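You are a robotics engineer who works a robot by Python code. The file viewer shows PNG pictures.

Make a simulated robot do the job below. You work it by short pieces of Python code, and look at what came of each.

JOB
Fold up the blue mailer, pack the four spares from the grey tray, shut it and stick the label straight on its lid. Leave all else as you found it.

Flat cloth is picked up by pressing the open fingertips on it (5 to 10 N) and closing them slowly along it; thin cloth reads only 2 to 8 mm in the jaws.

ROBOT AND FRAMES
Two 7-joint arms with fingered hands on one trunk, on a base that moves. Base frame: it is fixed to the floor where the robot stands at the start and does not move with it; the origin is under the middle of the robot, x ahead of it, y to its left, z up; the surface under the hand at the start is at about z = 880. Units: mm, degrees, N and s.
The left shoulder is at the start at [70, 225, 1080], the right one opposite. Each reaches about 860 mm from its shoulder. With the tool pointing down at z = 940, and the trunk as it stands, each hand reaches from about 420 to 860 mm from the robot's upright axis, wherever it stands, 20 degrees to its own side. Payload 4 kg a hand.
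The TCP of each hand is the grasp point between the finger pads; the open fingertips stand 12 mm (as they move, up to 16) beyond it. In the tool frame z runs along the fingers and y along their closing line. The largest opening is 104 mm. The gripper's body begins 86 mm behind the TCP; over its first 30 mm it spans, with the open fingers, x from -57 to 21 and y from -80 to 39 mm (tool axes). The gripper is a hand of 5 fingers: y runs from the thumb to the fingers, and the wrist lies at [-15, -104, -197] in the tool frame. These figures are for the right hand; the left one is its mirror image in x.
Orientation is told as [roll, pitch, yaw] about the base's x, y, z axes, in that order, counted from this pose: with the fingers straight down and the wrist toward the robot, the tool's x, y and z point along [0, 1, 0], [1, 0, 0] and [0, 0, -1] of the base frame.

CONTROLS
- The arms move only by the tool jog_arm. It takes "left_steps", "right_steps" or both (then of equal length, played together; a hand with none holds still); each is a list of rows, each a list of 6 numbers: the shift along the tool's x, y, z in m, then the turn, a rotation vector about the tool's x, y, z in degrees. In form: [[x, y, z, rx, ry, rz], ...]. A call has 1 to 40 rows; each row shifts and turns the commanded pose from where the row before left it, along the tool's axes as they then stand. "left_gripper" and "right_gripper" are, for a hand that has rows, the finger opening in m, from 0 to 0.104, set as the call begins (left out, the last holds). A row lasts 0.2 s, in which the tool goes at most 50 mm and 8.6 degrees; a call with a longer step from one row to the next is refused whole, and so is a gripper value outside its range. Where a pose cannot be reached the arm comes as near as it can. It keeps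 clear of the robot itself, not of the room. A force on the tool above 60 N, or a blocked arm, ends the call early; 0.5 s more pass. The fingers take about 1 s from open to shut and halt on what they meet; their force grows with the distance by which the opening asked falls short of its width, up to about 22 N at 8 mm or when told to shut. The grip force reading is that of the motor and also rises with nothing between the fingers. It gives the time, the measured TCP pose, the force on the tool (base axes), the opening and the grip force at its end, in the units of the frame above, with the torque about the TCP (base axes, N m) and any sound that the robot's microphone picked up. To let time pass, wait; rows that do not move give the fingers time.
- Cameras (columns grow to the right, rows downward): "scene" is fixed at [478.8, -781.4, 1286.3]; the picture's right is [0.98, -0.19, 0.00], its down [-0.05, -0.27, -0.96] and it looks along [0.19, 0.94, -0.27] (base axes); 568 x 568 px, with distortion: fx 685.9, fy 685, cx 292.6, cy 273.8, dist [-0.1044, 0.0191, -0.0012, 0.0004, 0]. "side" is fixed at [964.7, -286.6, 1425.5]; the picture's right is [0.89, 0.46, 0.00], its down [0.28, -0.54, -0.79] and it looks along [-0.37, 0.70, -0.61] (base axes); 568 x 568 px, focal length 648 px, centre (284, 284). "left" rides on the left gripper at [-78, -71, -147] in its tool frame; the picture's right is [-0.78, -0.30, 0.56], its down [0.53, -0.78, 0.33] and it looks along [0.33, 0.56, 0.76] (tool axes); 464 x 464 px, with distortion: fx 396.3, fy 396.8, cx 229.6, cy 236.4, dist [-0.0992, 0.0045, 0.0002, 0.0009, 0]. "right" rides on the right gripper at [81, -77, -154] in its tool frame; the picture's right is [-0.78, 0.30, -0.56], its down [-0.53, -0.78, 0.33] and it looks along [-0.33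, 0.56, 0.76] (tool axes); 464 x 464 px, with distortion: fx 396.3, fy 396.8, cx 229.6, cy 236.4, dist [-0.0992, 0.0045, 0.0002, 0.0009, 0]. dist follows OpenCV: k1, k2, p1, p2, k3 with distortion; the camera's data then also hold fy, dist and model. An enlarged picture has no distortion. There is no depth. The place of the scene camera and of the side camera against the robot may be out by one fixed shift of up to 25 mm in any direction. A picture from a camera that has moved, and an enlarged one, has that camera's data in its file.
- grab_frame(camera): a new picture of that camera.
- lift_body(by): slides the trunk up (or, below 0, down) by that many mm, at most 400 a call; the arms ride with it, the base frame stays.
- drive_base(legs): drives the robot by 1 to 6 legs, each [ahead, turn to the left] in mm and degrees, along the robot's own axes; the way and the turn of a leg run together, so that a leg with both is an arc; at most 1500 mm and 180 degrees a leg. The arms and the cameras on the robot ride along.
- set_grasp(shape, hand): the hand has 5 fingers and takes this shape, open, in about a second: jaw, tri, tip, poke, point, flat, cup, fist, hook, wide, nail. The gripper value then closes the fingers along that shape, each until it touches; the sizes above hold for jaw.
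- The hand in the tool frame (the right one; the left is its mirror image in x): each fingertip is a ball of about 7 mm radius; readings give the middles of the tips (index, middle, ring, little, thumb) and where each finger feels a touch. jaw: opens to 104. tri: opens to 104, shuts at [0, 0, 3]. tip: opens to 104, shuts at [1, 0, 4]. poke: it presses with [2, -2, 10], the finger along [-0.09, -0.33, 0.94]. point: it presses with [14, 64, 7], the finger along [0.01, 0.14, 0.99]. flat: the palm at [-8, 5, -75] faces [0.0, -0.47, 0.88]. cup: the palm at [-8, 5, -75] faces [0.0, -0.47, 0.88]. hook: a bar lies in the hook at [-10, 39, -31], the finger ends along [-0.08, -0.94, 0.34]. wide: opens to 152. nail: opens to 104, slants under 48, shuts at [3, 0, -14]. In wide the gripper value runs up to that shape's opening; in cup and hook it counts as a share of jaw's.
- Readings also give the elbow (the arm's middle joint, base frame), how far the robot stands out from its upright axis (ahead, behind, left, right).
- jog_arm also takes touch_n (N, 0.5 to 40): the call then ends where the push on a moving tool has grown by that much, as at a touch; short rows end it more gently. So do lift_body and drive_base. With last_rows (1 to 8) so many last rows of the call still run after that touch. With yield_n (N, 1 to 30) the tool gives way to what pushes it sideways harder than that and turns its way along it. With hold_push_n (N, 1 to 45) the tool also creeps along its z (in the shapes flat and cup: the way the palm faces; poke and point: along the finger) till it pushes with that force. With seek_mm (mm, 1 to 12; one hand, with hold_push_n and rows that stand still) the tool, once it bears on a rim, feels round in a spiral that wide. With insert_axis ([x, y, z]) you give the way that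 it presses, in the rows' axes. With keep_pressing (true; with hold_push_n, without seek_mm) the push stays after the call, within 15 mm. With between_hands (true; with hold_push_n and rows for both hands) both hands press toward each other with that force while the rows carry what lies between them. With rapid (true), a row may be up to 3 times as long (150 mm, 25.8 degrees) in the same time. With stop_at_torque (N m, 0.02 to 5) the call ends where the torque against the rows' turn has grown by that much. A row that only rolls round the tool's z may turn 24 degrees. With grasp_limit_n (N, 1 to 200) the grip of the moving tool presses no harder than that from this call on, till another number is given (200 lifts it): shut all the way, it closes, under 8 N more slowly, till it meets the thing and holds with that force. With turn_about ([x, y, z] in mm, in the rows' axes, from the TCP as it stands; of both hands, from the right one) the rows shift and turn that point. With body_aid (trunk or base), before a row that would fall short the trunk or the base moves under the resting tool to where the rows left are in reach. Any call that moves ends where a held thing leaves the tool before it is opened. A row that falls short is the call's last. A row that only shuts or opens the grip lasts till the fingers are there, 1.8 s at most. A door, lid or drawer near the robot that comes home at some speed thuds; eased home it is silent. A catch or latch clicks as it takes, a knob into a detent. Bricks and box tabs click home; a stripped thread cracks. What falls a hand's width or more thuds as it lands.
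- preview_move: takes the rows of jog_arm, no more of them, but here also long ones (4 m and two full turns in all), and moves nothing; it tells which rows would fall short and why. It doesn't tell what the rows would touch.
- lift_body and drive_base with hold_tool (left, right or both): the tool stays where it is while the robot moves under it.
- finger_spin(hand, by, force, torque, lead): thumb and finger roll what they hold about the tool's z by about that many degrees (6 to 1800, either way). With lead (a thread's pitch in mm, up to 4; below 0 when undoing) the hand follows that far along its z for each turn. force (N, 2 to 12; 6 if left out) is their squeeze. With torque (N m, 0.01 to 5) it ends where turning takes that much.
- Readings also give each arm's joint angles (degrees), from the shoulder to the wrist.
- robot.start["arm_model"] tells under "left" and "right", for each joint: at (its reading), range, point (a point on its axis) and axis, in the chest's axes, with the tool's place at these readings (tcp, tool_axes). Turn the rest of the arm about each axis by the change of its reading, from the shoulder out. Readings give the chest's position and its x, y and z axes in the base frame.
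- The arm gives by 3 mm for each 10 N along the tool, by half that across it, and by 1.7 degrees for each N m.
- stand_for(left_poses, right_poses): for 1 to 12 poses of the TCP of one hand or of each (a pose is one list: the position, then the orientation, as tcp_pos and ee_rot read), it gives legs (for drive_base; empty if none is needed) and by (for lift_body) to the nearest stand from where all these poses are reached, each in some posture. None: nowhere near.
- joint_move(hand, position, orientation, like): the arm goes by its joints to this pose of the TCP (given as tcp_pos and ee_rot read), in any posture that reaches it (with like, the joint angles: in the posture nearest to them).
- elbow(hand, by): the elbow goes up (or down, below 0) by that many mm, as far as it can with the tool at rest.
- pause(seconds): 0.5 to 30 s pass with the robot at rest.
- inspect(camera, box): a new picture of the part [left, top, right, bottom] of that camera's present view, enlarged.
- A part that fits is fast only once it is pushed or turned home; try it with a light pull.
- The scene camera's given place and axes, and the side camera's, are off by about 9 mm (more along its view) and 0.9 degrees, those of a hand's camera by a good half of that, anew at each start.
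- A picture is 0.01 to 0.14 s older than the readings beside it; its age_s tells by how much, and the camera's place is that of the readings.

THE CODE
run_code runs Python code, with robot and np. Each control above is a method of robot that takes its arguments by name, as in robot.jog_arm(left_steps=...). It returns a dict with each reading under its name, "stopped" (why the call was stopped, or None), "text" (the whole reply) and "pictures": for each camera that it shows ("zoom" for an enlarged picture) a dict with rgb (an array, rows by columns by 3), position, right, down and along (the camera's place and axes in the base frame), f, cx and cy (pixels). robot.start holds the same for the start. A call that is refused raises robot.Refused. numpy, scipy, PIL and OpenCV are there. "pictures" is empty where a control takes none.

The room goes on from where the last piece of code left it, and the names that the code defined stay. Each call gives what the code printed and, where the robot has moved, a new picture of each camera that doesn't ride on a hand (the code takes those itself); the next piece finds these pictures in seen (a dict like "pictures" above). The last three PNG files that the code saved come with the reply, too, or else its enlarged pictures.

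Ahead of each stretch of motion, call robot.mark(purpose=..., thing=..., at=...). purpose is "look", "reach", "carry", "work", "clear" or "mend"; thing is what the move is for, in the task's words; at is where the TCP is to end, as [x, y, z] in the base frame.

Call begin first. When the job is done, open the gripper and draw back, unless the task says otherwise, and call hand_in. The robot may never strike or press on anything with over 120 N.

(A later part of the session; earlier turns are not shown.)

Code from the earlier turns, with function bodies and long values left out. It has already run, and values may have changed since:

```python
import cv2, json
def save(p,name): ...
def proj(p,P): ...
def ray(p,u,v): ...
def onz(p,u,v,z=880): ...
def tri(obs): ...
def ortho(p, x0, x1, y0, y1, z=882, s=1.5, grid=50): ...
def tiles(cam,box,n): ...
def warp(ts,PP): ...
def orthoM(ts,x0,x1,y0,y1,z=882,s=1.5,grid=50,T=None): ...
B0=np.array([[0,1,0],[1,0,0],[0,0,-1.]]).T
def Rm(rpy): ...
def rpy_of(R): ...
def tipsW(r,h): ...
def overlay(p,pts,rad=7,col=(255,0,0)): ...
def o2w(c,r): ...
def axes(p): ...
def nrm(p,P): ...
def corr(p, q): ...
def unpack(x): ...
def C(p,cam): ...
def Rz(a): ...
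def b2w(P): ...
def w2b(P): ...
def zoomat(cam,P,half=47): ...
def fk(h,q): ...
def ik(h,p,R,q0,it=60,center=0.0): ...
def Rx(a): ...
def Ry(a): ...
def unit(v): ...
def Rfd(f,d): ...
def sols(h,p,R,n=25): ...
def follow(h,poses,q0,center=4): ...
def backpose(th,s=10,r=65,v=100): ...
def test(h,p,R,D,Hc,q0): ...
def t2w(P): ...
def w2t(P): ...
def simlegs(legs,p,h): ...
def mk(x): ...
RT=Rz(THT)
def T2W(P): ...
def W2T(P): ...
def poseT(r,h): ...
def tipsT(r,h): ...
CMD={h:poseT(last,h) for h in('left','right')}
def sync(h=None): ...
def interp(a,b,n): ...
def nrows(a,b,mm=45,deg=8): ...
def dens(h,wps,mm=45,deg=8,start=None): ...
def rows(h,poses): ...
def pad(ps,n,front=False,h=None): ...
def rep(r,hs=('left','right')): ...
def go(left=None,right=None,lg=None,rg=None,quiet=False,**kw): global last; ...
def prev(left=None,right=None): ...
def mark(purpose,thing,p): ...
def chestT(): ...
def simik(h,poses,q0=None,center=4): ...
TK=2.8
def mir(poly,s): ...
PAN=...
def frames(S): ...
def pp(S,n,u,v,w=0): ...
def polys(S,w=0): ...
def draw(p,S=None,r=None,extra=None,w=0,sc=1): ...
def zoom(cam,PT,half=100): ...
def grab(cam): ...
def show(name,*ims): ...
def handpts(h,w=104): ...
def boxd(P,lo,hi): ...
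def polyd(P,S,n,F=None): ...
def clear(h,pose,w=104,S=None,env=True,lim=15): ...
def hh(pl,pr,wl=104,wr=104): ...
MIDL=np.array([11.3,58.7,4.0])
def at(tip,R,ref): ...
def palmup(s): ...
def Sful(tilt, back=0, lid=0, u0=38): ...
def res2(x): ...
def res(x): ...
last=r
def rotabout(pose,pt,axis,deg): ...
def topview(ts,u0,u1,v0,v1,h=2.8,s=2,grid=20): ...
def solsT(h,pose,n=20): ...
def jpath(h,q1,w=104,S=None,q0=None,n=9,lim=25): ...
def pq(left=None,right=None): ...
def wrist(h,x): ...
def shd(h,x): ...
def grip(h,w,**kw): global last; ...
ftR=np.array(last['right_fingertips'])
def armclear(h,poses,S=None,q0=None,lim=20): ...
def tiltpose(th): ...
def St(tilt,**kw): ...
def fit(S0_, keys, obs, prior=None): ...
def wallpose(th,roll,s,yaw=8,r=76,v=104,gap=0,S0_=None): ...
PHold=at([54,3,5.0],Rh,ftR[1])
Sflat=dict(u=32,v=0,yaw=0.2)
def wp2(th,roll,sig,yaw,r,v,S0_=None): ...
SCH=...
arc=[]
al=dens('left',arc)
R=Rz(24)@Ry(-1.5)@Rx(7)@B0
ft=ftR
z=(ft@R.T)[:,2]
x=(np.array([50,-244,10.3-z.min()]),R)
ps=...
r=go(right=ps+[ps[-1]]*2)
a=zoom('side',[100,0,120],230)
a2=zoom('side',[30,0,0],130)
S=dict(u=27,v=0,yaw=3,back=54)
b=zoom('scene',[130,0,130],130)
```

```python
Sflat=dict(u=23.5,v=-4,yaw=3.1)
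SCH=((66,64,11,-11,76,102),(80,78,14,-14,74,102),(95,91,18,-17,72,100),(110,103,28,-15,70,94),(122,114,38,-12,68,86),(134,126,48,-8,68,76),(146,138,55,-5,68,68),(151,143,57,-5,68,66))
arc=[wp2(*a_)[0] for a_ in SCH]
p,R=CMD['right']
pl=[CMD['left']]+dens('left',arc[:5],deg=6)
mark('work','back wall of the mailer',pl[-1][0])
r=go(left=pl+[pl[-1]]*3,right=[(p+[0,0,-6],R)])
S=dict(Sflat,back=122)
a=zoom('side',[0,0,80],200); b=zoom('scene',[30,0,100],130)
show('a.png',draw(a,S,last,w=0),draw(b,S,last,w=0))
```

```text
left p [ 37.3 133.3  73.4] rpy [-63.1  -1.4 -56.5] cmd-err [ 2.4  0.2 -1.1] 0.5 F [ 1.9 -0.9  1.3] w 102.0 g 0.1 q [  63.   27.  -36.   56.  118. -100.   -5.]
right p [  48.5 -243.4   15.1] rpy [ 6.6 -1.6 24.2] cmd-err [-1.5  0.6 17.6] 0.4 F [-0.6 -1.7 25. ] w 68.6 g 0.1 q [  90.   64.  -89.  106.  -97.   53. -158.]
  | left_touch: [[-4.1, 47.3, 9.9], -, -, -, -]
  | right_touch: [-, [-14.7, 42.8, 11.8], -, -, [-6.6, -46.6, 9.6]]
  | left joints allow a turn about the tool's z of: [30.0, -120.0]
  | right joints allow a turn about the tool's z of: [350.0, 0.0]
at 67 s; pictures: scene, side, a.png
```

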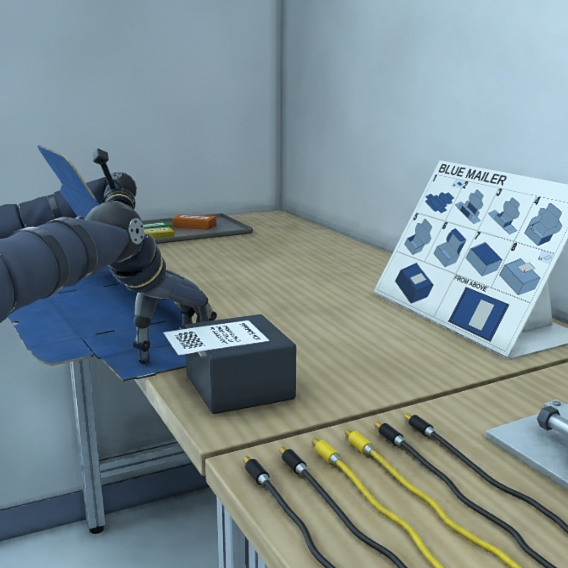

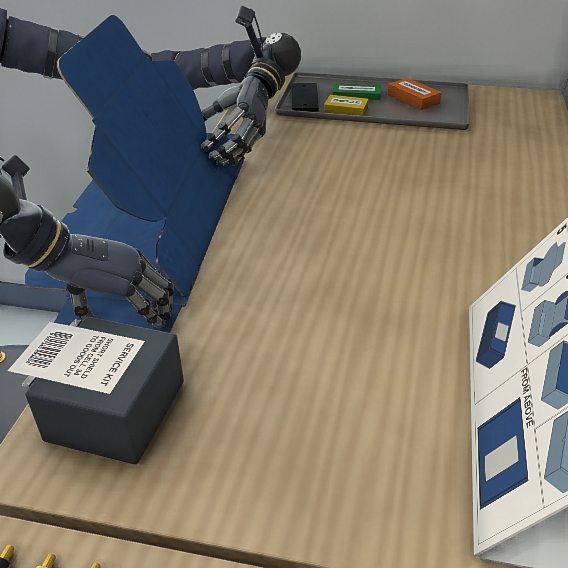

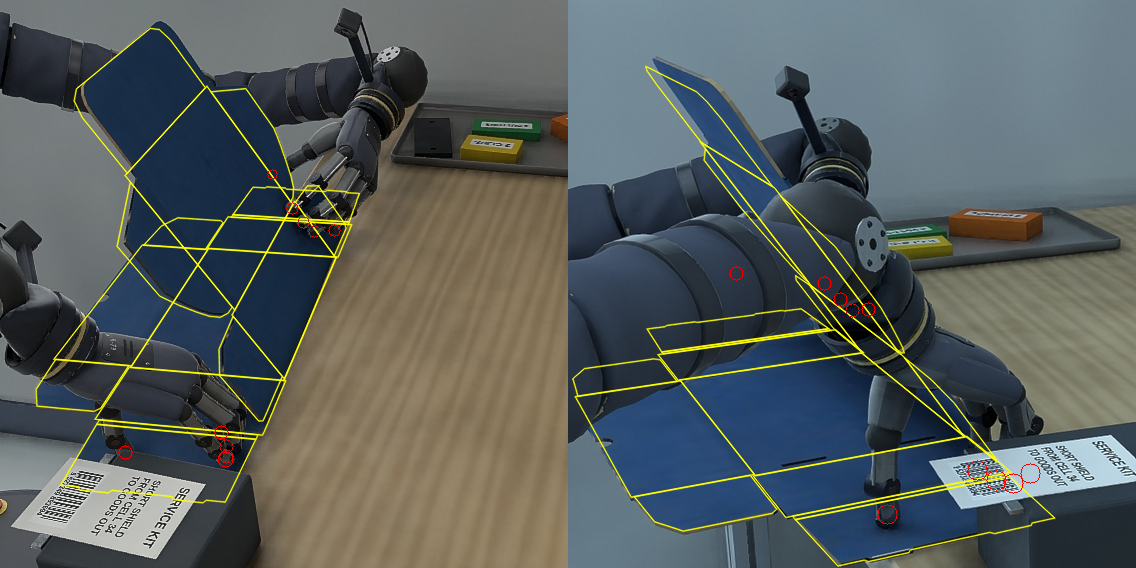

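```python
x156,S_=wp2(156,148,58,-5,68,64); print(clear('left',x156,S=S_,lim=9))
pl=dens('left',arc[5:]+[x156],deg=6); print(pq(left=pl))
mark('work','back wall of the mailer',pl[-1][0])
r=go(left=pl+[pl[-1]]*3)
S=dict(Sflat,back=154)
a=zoom('side',[-20,0,60],200); b=zoom('scene',[0,0,60],130)
show('a.png',draw(a,S,last,w=0),draw(b,S,last,w=0))
```

```text
{'back': (0, 'mi2'), 'lid': (3, 'ix2'), 'eBL': (8, 'th2')}
every row is in reach
left p [ 27.5 121.8  51.9] rpy [-31.7  -6.2 -77. ] cmd-err [7.1 4.3 9.4] 2.8 F [ 7.2  8.7 19.1] w 94.5 g 0.1 q [  66.   27.  -42.   66.  107. -100.  -29.]
  | left_touch: [[-7.8, 56.9, 8.6], -, -, -, [3.8, -53.8, -12.4]]
  | right_touch: [-, [-14.9, 43.7, 11.9], -, -, [-6.2, -46.8, 10.4]]
  | left joints allow a turn about the tool's z of: [30.0, -180.0]
at 70 s; pictures: scene, side, a.png
```

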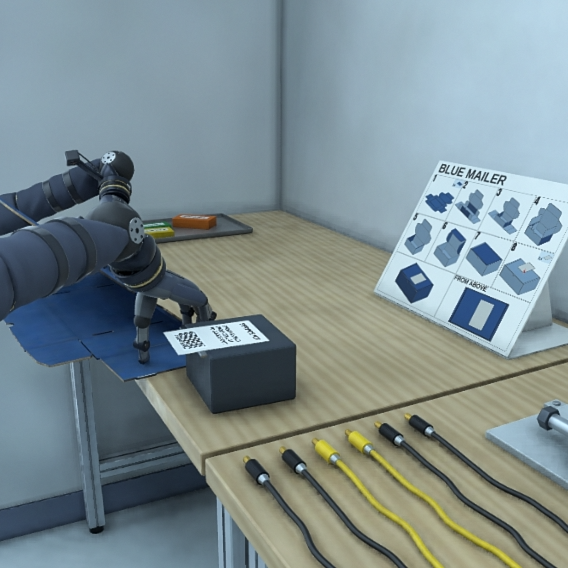

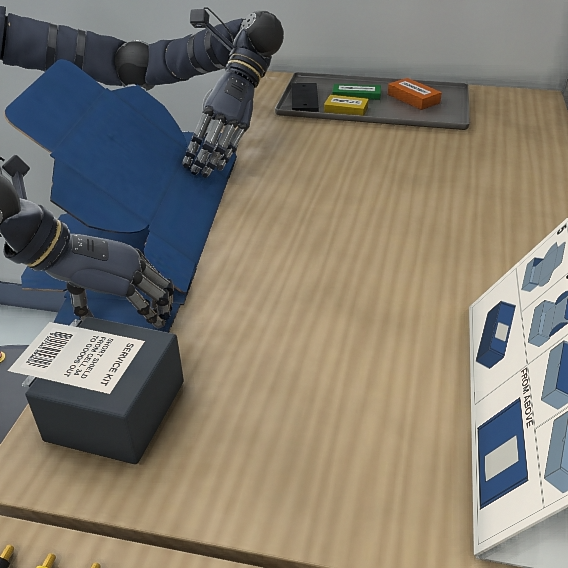

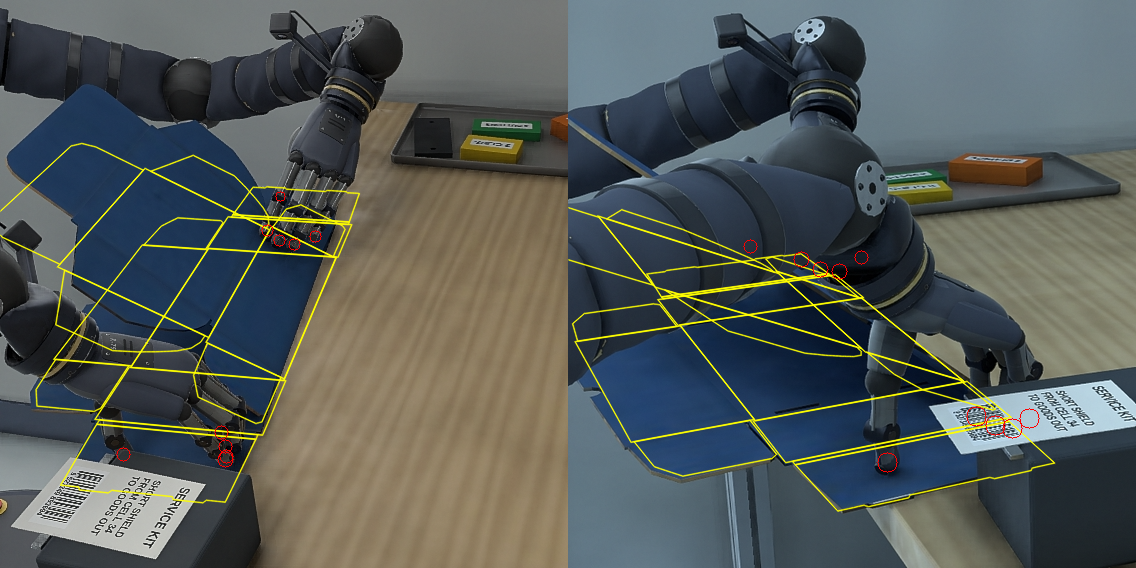

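```python
print(tipsT(last,'left'))
a2=zoom('side',[40,100,40],80); g=grab('left'); g2=grab('right')
show('a.png',draw(a2,None,last),draw(g,None,last),draw(g2,None,last))
S=dict(u=15,v=-6,yaw=5.5,back=143)
show('b.png',draw(a,S,None,w=0,sc=1.4),draw(b,S,None,w=0,sc=1.4))
```

```text
[[ 33.1  69.2  57.7]
 [ 47.6  65.5  48.8]
 [ 63.9  67.8  44.1]
 [ 85.8  76.8  51.6]
 [ 12.8 178.3  45.2]]
at 72 s; pictures: a.png, b.png
```

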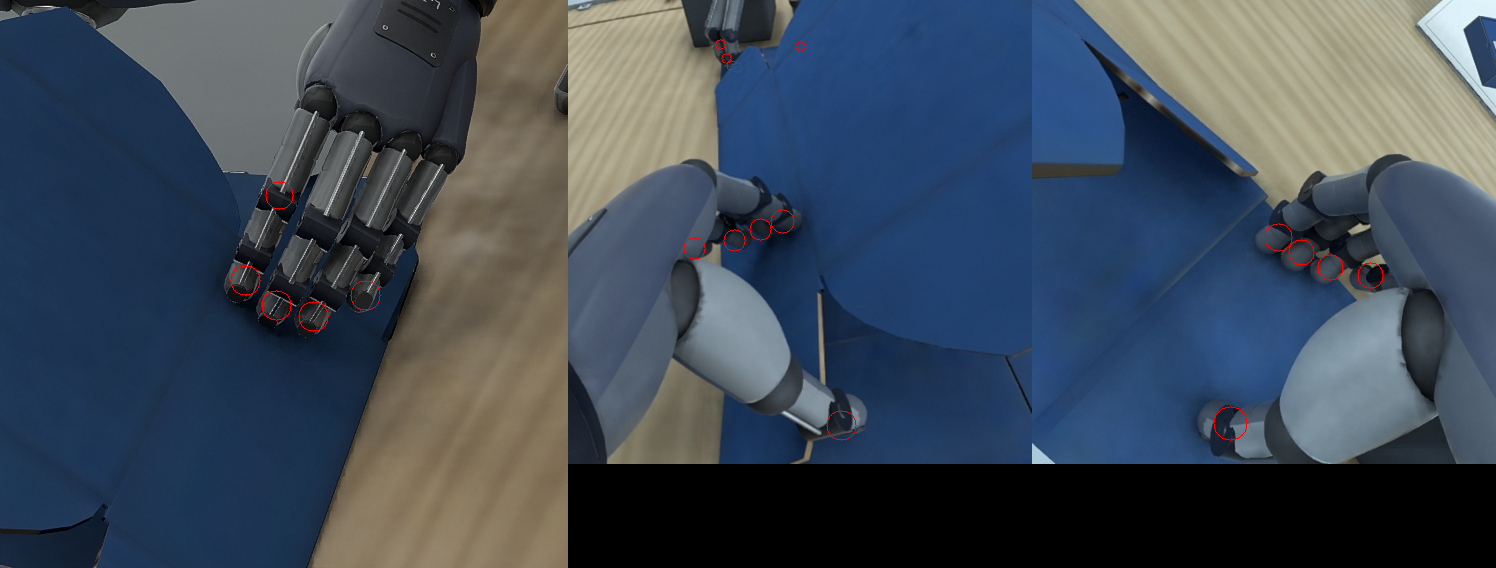

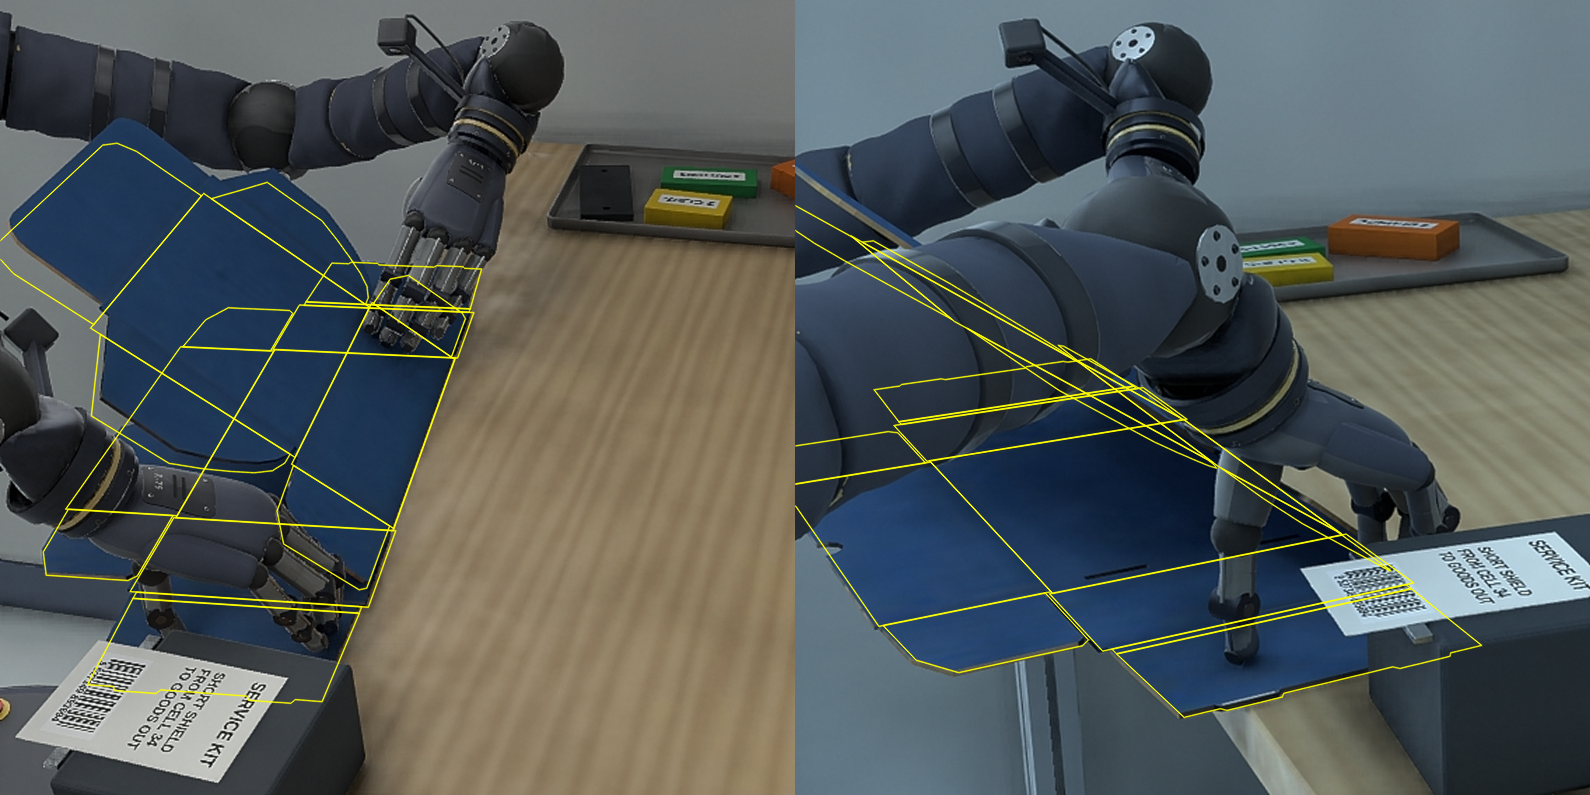

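```python
print(RT.T@np.array(last['left_torque']),last['left_fingertips'],RT.T@np.array(last['right_contact_force']))
Sflat=dict(u=15,v=-6,yaw=5.5)
SCH=((130,124,44,-8,68,78),(110,103,28,-15,70,94),(95,91,18,-17,72,100),(80,78,14,-14,74,102),(68,66,11,-11,76,102))
arc=[wp2(*a_)[0] for a_ in SCH]
p,R=CMD['left']
pl=dens('left',[(p+[10,4,18],R)]+arc,deg=7); print(pq(left=pl))
mark('clear','back wall of the mailer',pl[-1][0])
r=go(left=pl+[pl[-1]]*2)
S=dict(Sflat,back=80)
a=zoom('side',[60,0,120],230); b=zoom('scene',[100,0,130],130)
show('a.png',draw(a,S,last,w=0,sc=1.3),draw(b,S,last,w=0,sc=1.3))
```

```text
[-0.9  0.   0.6] [[-5.4, 52.9, 3.2], [11.0, 58.7, 4.4], [27.5, 59.6, -0.1], [43.2, 56.6, -19.1], [-1.2, -58.7, 1.2]] [ 0.2 -3.3 23.4]
every row is in reach
left p [ 83.  138.  104.2] rpy [-95.3  25.3 -32.9] cmd-err [0.8 0.6 0.5] 0.7 F [0.8 0.6 0.2] w 97.8 g 0.0 q [ 55.  34. -34.  64. 124. -80.  40.]
  | right_touch: [-, [-15.0, 42.0, 11.3], -, -, [-5.8, -47.1, 10.1]]
  | left joints allow a turn about the tool's z of: [90.0, -60.0]
at 79 s; pictures: scene, side, a.png
```

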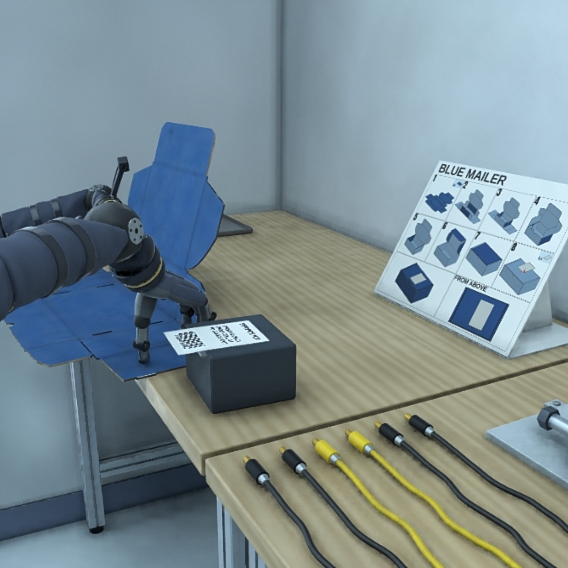

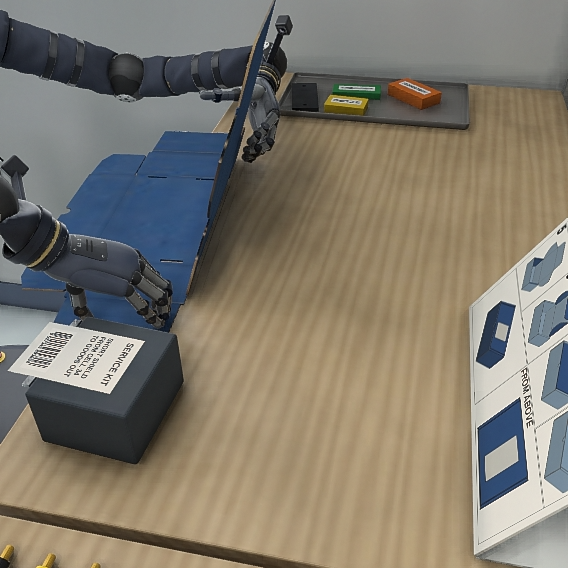

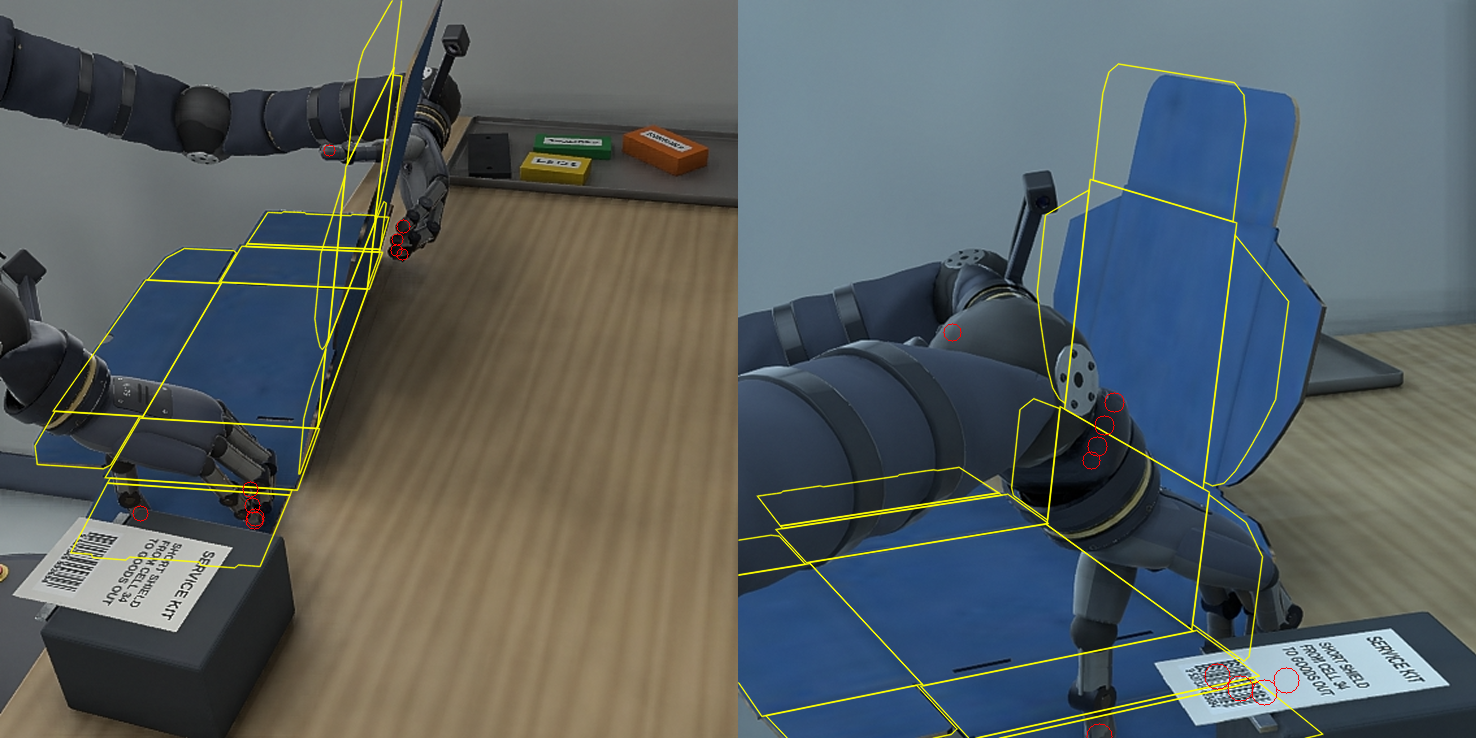

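```python
S=dict(u=15,v=-6,yaw=5.5,back=74)
show('a.png',draw(a,S,None,w=0,sc=1.3),draw(b,S,None,w=0,sc=1.3))
Rpush=Rm([0,-3,5])
pr0=at([66,78,19],Rpush,ftR[1]); pr1=at([106,78,17],Rpush,ftR[1])
p,R=CMD['right']
pr=dens('right',[(p+[0,5,30],R),(p+[-30,60,48],Rm([0,0,18])),pr0,pr1+(10,)])
for x in pr: print(x[0].round(),clear('right',x,w=70,S=S,lim=12))
def earpose(S_,al,Rh_,ref,rho=55,r=45,name='eBL',hand='left',w=104,gap=0,parts=('ix2','mi2','ri2','li2','th2')):
    S_=dict(S_); S_[name]=al; sv=1 if name[-1]=='L' else -1; su=1 if name[1]=='B' else -1
    Rb,tb=frames(S_)[name]; x=at(pp(S_,name,su*(78.4+r),sv*(119.2+rho),-15),Rh_,ref)
    P,rr,N=handpts(hand,w); q=(P@Rh_.T+x[0]-tb)@Rb
    poly=np.array(PAN[name][3],np.float32)
    k=[i for i,nm in enumerate(N) if nm in parts and cv2.pointPolygonTest(poly,(float(q[i,0]),float(q[i,1])),True)>-3 and q[i,2]<25]
    m=(q[k,2]+rr[k]+TK/2).max()
    return (x[0]-Rb[:,2]*(m+gap),Rh_),S_
S1=dict(u=38,v=-4,yaw=0,back=74)
def Rear(phi,dn=28):
    # fingers point to -v, turned by phi toward the robot (below 0: away), sloping down by dn; palm toward the robot
    f=Rz(-phi)@np.array([0,-np.cos(np.radians(dn)),-np.sin(np.radians(dn))]); return Rfd(f,Rz(-phi)@np.array([1,0,0.]))
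ES=((0,14),(20,14),(45,10),(70,2),(95,-10),(115,-25),(128,-34),(138,-40))
ea=[]
for al,phi in ES:
    x,S_=earpose(S1,al,Rear(phi),MIDL,r=48); ea.append(x); print(al,x[0].round(),wrist('left',x).round(),clear('left',x,S=S_,lim=12))
w0=earpose(S1,0,Rear(14),MIDL,r=48,gap=14)[0]
pl=dens('left',[(CMD['left'][0]+[18,30,0],CMD['left'][1]),w0]); print([clear('left',x,S=S,lim=10) for x in pl])
print(pq(left=pl+dens('left',ea,start=w0)),pq(right=pr),min(hh(pl[-1],y,104,70) for y in pr))
```

```text
[  50. -239.   28.] {}
[  35. -212.   37.] {}
[  20. -184.   46.] {}
[  20. -145.   42.] {}
[  21. -107.   38.] {}
[ 21. -68.  35.] {}
[ 22. -30.  31.] {}
[22.  9. 28.] {}
[23. 47. 24.] {'base': (10, 'th2')}
[23. 86. 21.] {'table': (11, 'mi2'), 'base': (6, 'th2'), 'back': (12, 'mi1')}
[31. 86. 20.] {'table': (11, 'mi2'), 'base': (6, 'th2'), 'back': (4, 'mi1')}
[39. 86. 20.] {'table': (8, 'th2'), 'base': (5, 'th2'), 'back': (-4, 'mi1')}
[47. 86. 20.] {'table': (8, 'th2'), 'base': (5, 'th2'), 'back': (-10, 'mi1'), 'lid': (7, 'mi0')}
[55. 86. 19.] {'table': (7, 'th2'), 'base': (4, 'th2'), 'back': (-10, 'mi0'), 'lid': (0, 'mi0')}
[63. 86. 19.] {'table': (7, 'th2'), 'base': (4, 'th2'), 'back': (-9, 'mi0'), 'lid': (-6, 'mi0')}
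0 [ 99. 201.  67.] [134. 402. 158.] {'eBL': (0, 'ix1')}
20 [ 81. 204.  72.] [117. 405. 163.] {'eBL': (0, 'ix2')}
45 [ 56. 195.  78.] [ 78. 397. 169.] {'eBL': (0, 'ix2')}
70 [ 34. 171.  84.] [ 27. 375. 175.] {'eBL': (0, 'ix2')}
95 [ 21. 136.  86.] [-28. 334. 178.] {'eBL': (0, 'ix2')}
115 [ 21. 100.  86.] [-78. 279. 177.] {'eBL': (0, 'ix2')}
128 [26. 79. 85.] [-99. 239. 176.] {'eBL': (0, 'ix2')}
138 [33. 64. 84.] [-108.  211.  175.] {'eBL': (0, 'ix2')}
[{}, {}, {}, {}, {}, {}]
every row is in reach every row is in reach (72, 'ix2', 'ix0')
at 79 s; pictures: scene, side, a.png
```

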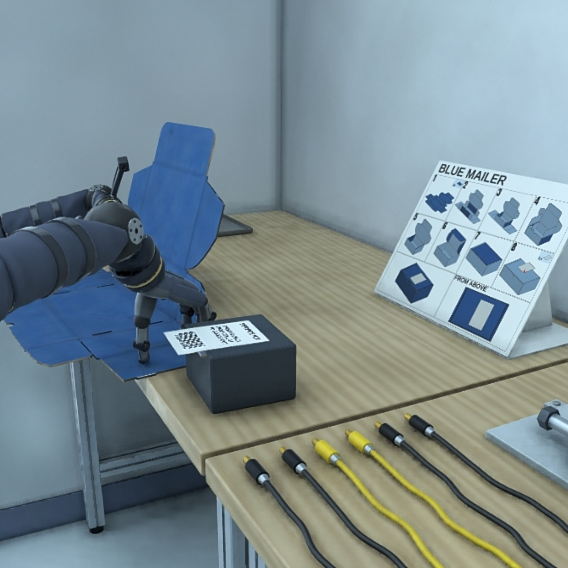

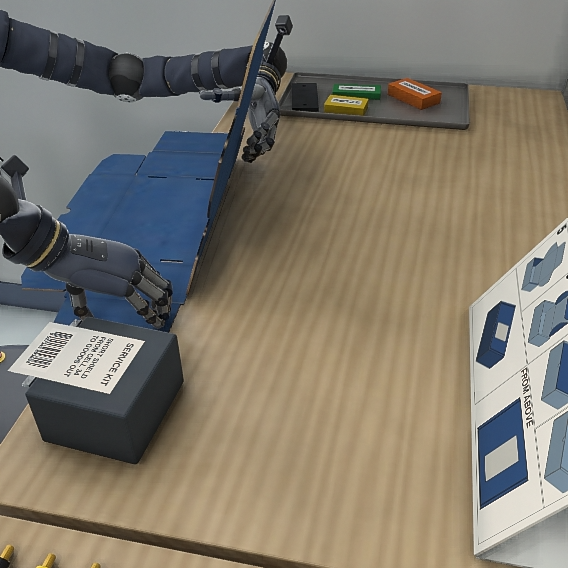

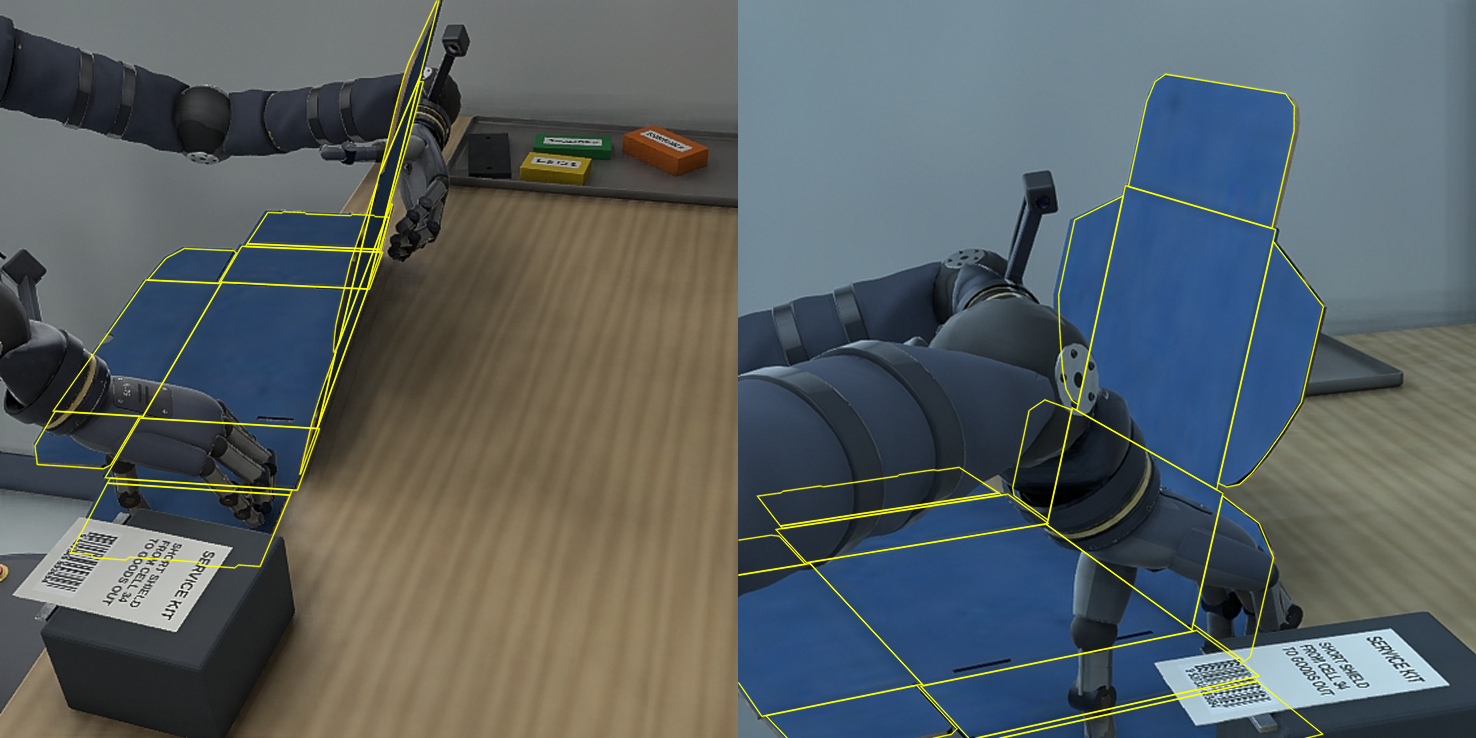

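```python
mark('work','blue mailer',pr1[0])
r=go(left=pl,right=pr,lg=104)
S=dict(u=38,v=-4,yaw=0,back=74)
a=zoom('side',[40,0,60],200); b=zoom('scene',[80,0,130],130)
show('a.png',draw(a,S,last,w=0,sc=1.3),draw(b,S,last,w=0,sc=1.3))
show('b.png',topview([a],-150,150,-310,310))
```

```text
left p [112.9 201.   63. ] rpy [-64.   11.  -35.5] cmd-err [ 1.  -0.4  0.2] 0.2 F [ 0.5  0.6 -0.7] w 97.8 g 0.1 q [ 70.  30. -39.  39. 110. -96.   1.]
right p [62.8 85.3 21. ] rpy [ 0.1 -3.5  5. ] cmd-err [-0.4 -0.2  2.2] 0.5 F [0.4 0.2 0. ] w 68.6 g 0.1 q [  93.    7.  -92.   90. -127.   81.  -98.]
  | left joints allow a turn about the tool's z of: [20.0, -80.0]
  | right joints allow a turn about the tool's z of: [80.0, -50.0]
at 83 s; pictures: scene, side, a.png, b.png
```

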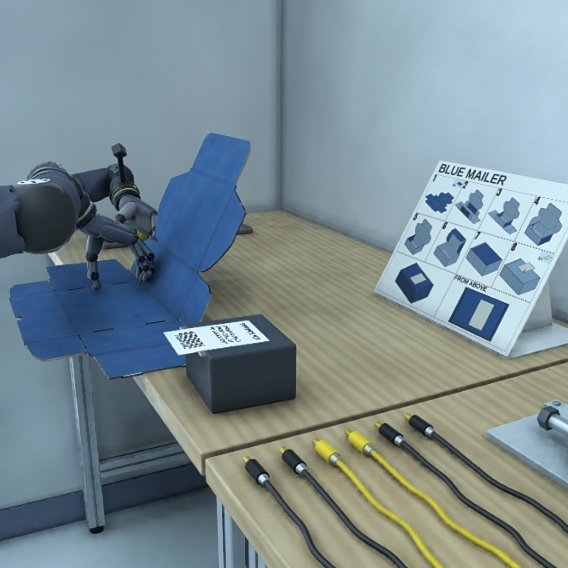

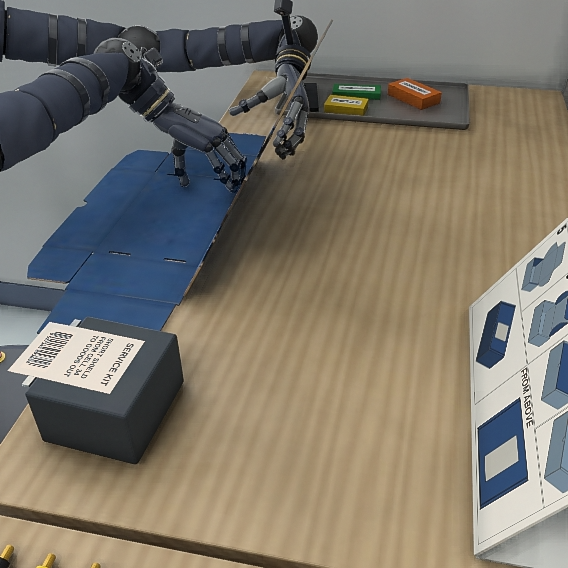

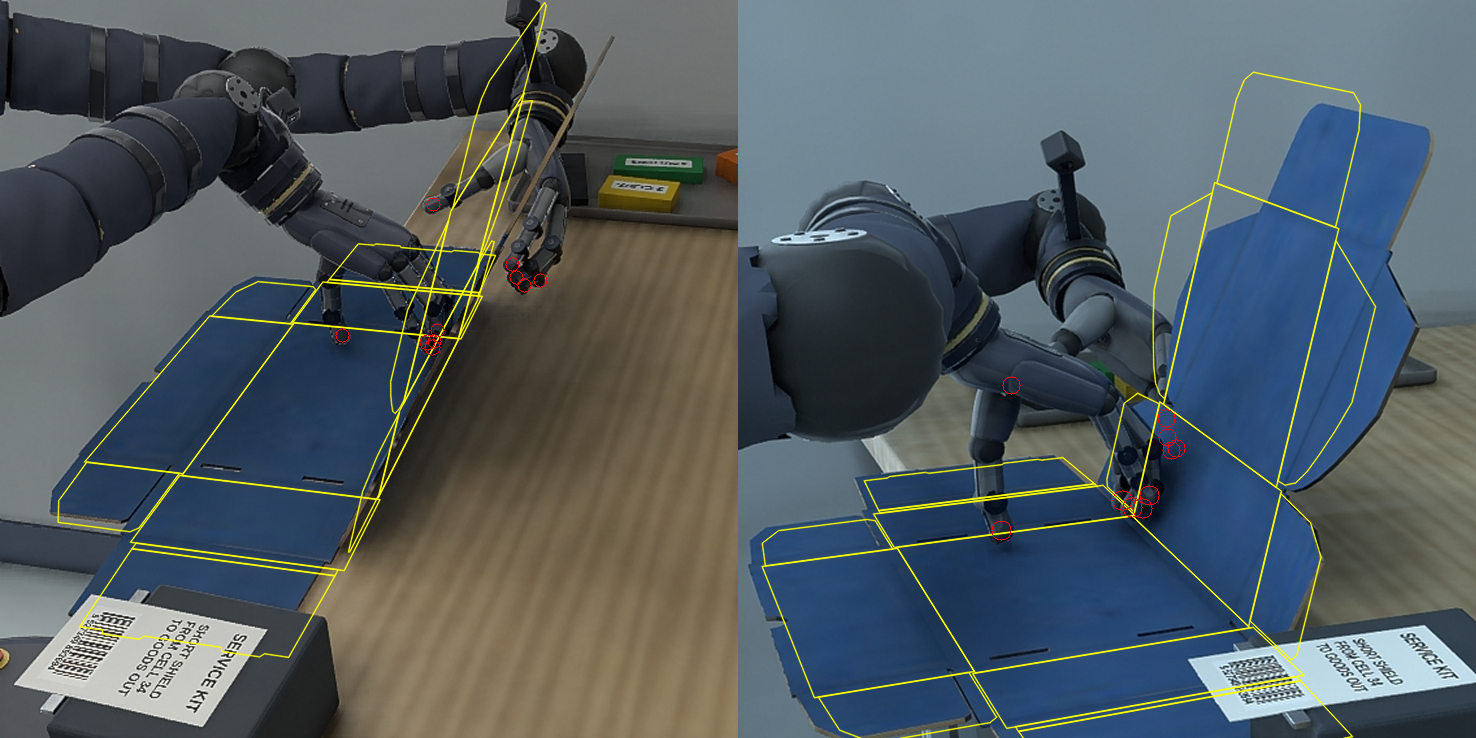

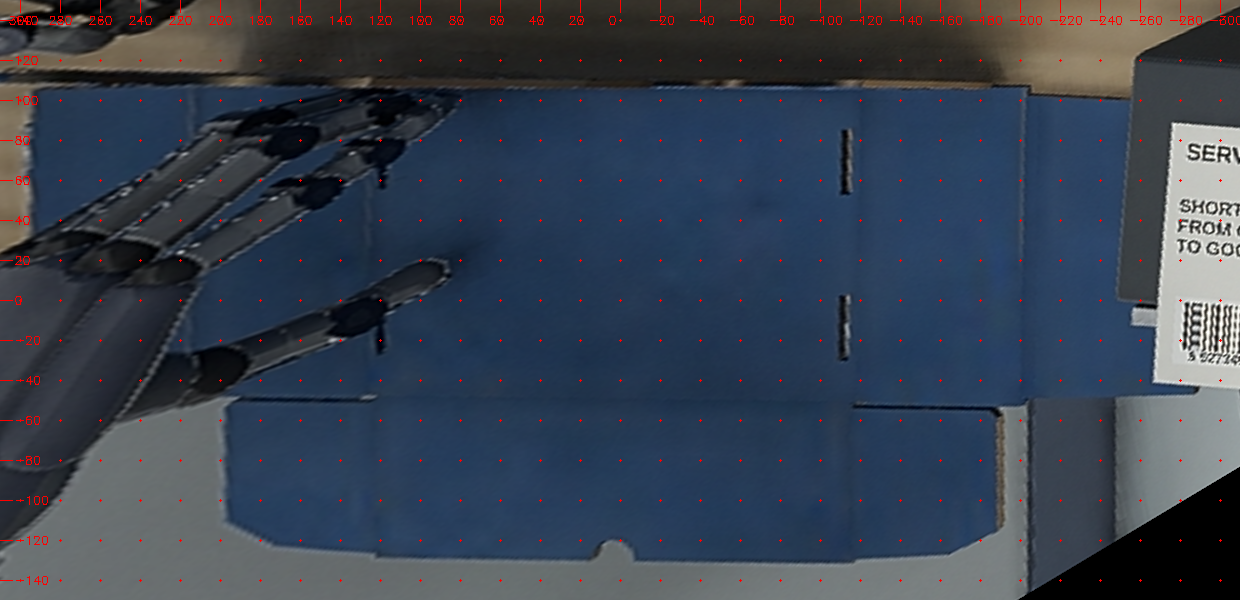

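```python
S=dict(u=29.5,v=3.5,yaw=-0.7,back=62)
sync('right'); p,R=CMD['right']
Rh=Rm([0,0,40]); PHold=(np.array([52,-42,14.5]),Rh)
pr=dens('right',[(p+[-10,-30,8],Rm([0,0,12])),(PHold[0]+[0,0,10],Rh)])
print([clear('right',x,w=20,S=dict(S,back=75),lim=8) for x in pr],pq(right=pr))
mark('reach','blue mailer',PHold[0])
r=go(right=pr+[(PHold[0]+[0,0,2],Rh),(PHold[0]+[0,0,-4],Rh),(PHold[0]+[0,0,-9],Rh)]+[(PHold[0]+[0,0,-9],Rh)]*2,rg=4)
print(tipsT(r,'right'))
S['back']=70
a=zoom('side',[40,0,60],200); b=zoom('scene',[80,0,130],130)
show('a.png',draw(a,S,last,w=0,sc=1.3),draw(b,S,last,w=0,sc=1.3))
```

```text
[{}, {}, {}, {}, {}] every row is in reach
right p [ 49.6 -39.8  14.3] rpy [ 0.1  0.2 39.9] cmd-err [-2.4  2.2  8.8] 0.3 F [-2.3 -2.6 16.2] w 15.9 g 0.2 q [  90.   34.  -88.  101. -108.   59. -148.]
  | right_touch: [-, -, -, -, [2.7, -28.0, 13.5]]
  | right joints allow a turn about the tool's z of: [340.0, -10.0]
[[ 54.6 -28.2  10.3]
 [ 63.9 -42.2  10. ]
 [ 73.9 -54.3  13.8]
 [110.5 -44.9  26. ]
 [ 31.4 -54.4  10.5]]
at 88 s; pictures: scene, side, a.png
```

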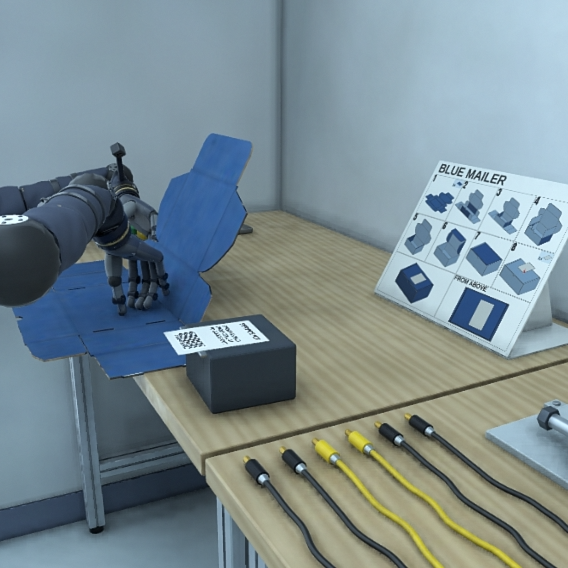

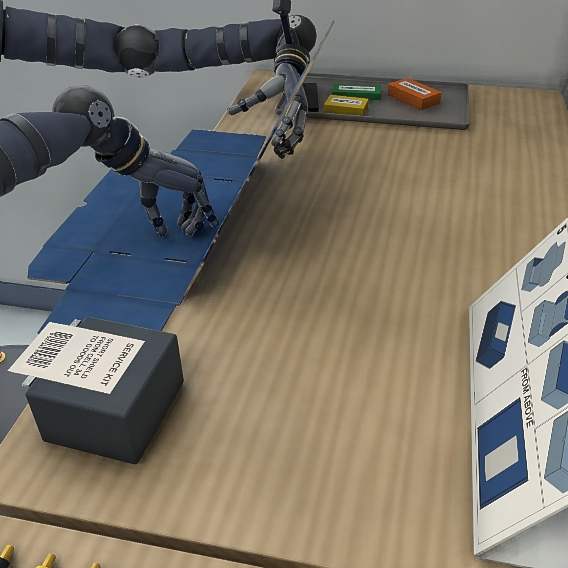

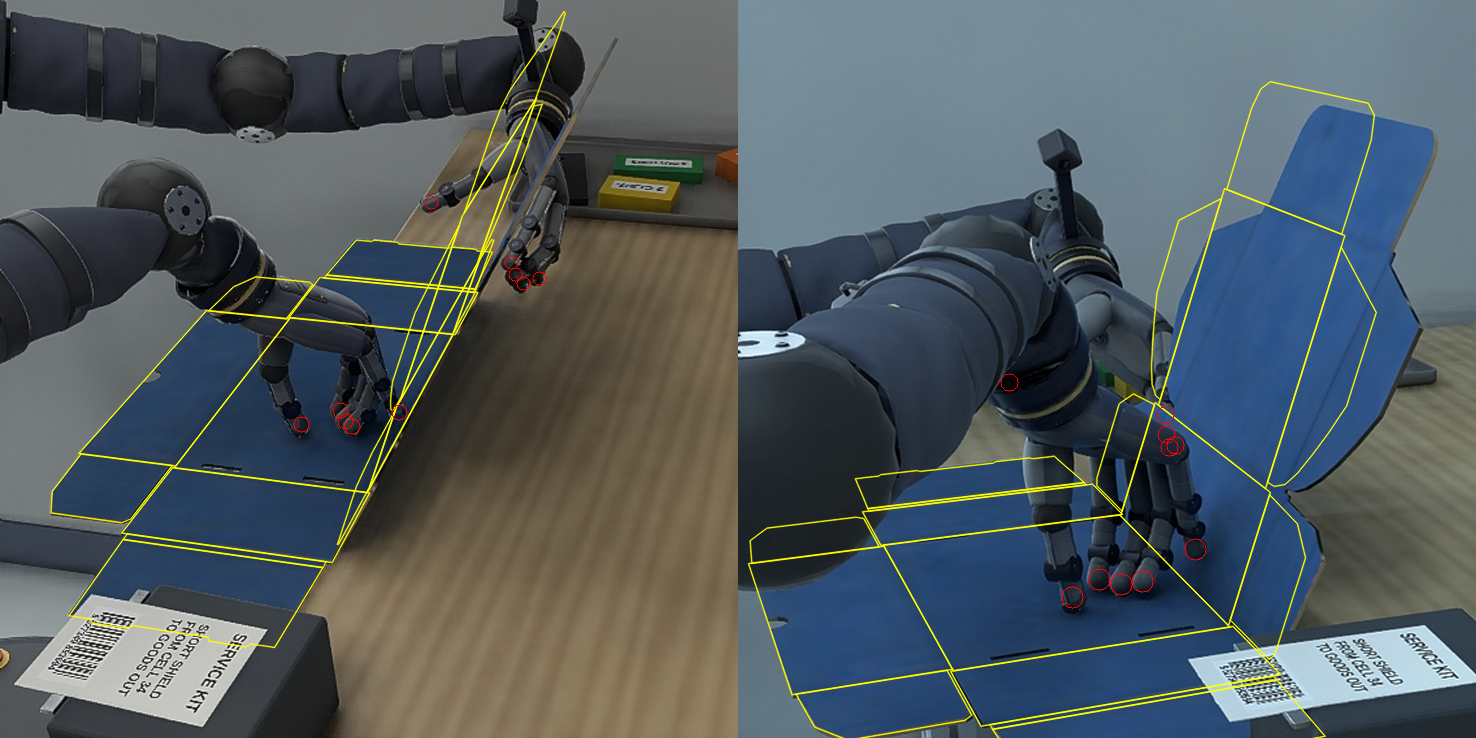

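```python
p,R=CMD['right']
up=(PHold[0]+[-9,-3,5],R); dn=(PHold[0]+[-3,-3,-9],R)
r=go(right=[(PHold[0]+[-2,0,4],R),up,up,up],rg=12)
print(r['right_fingertips'])
r=go(right=[(dn[0]+[0,0,10],R),(dn[0]+[0,0,4],R),dn,dn])
print(tipsT(r,'right'))
S1=dict(u=29.5,v=3.5,yaw=-0.7)
ES=((0,62,14),(15,70,14),(40,72,10),(70,70,2),(95,66,-10),(115,62,-25),(128,60,-34),(138,58,-40))
ea=[]
for al,th,phi in ES:
    x,S_=earpose(dict(S1,back=th),al,Rear(phi),MIDL,r=44,rho=56); ea.append(x); print(al,x[0].round(),clear('left',x,S=S_,lim=12),hh(x,CMD['right'],104,12))
a=zoom('side',[80,0,60],200)
show('a.png',draw(a,dict(S1,back=62),last,w=0,sc=1.3))
```

```text
right p [ 41.6 -44.5  19.2] rpy [ 0.1  0.1 39.7] cmd-err [-1.4  0.5 -0.3] 0.4 F [0.8 0.4 0.7] w 11.9 g 0.2 q [  90.   36.  -88.  104. -109.   60. -147.]
  | right joints allow a turn about the tool's z of: [340.0, -10.0]
[[6.5, 13.3, 4.8], [-11.7, 12.9, 4.0], [-26.8, 13.7, -0.4], [-42.6, 15.9, -12.4], [0.2, -14.3, 2.2]]
right p [ 47.3 -44.4  13.5] rpy [ 0.1 -0.4 39.8] cmd-err [-1.7  0.6  8. ] 0.5 F [-0.  -0.1 13.7] w 12.6 g 0.2 q [  89.   35.  -88.  103. -109.   59. -147.]
  | right_touch: [[10.5, 13.6, 11.8], [-7.2, 10.9, 12.1], -, -, [3.2, -16.6, 11.9]]
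  | right joints allow a turn about the tool's z of: [340.0, -10.0]
[[ 53.4 -30.8   8.8]
 [ 64.7 -45.1   9.6]
 [ 75.  -56.2  13.9]
 [ 86.7 -67.   25.9]
 [ 36.2 -53.3  11.2]]
0 [102. 208.  55.] {'table': (7, 'li2'), 'eBL': (-2, 'ix1')} (186, 'ix2', 'mi0')
15 [ 81. 211.  65.] {'eBL': (0, 'ix2')} (185, 'ix2', 'mi0')
40 [ 55. 204.  74.] {'eBL': (0, 'ix2')} (176, 'ix2', 'ix0')
70 [ 30. 179.  82.] {'eBL': (0, 'ix2')} (154, 'ix2', 'ix0')
95 [ 21. 143.  88.] {'eBL': (0, 'ix2')} (129, 'ix2', 'ix0')
115 [ 25. 105.  90.] {'eBL': (0, 'ix2')} (108, 'ix2', 'ix0')
128 [33. 83. 88.] {'eBL': (0, 'ix2')} (90, 'th2', 'cam0')
138 [42. 68. 86.] {'eBL': (0, 'ix2')} (80, 'th2', 'cam0')
at 91 s; pictures: scene, side, a.png
```

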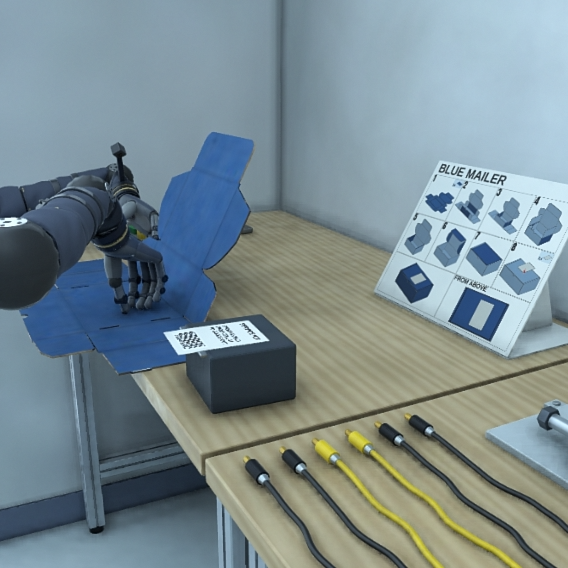

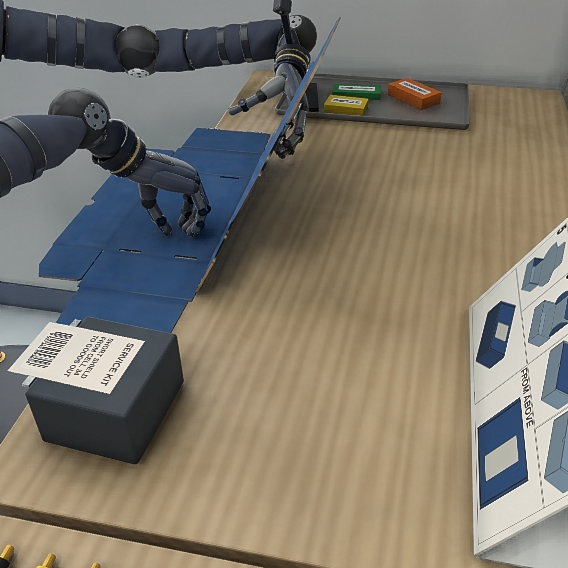

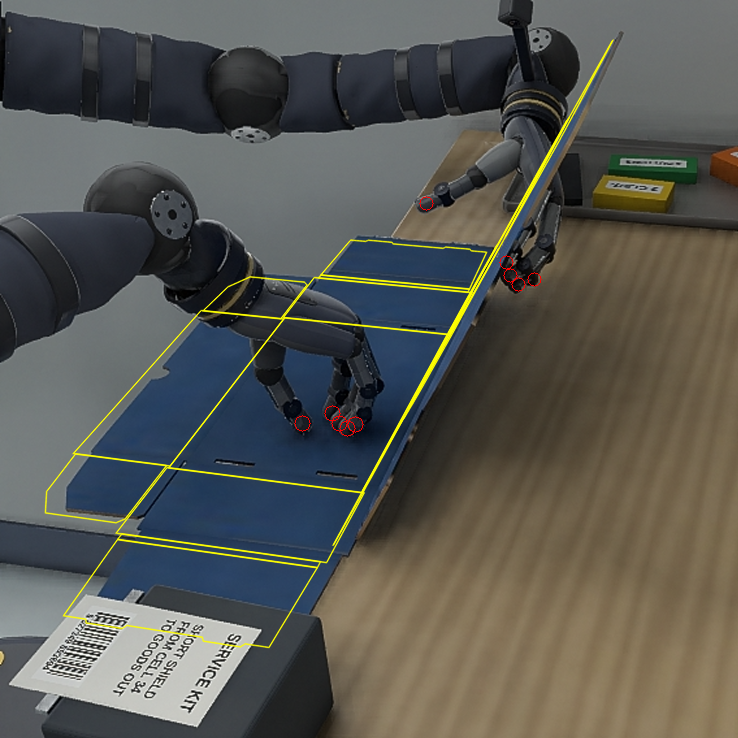

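```python
a2=zoom('side',[30,0,0],130)
show('b.png',topview([a,a2],-150,150,-310,310))
S=dict(u=39,v=13,yaw=0.3,back=63)
b=zoom('scene',[100,0,130],130)
show('a.png',draw(a,S,last,w=0,sc=1.3),draw(b,S,last,w=0,sc=1.3))
```

```text
at 91 s; pictures: b.png, a.png
```

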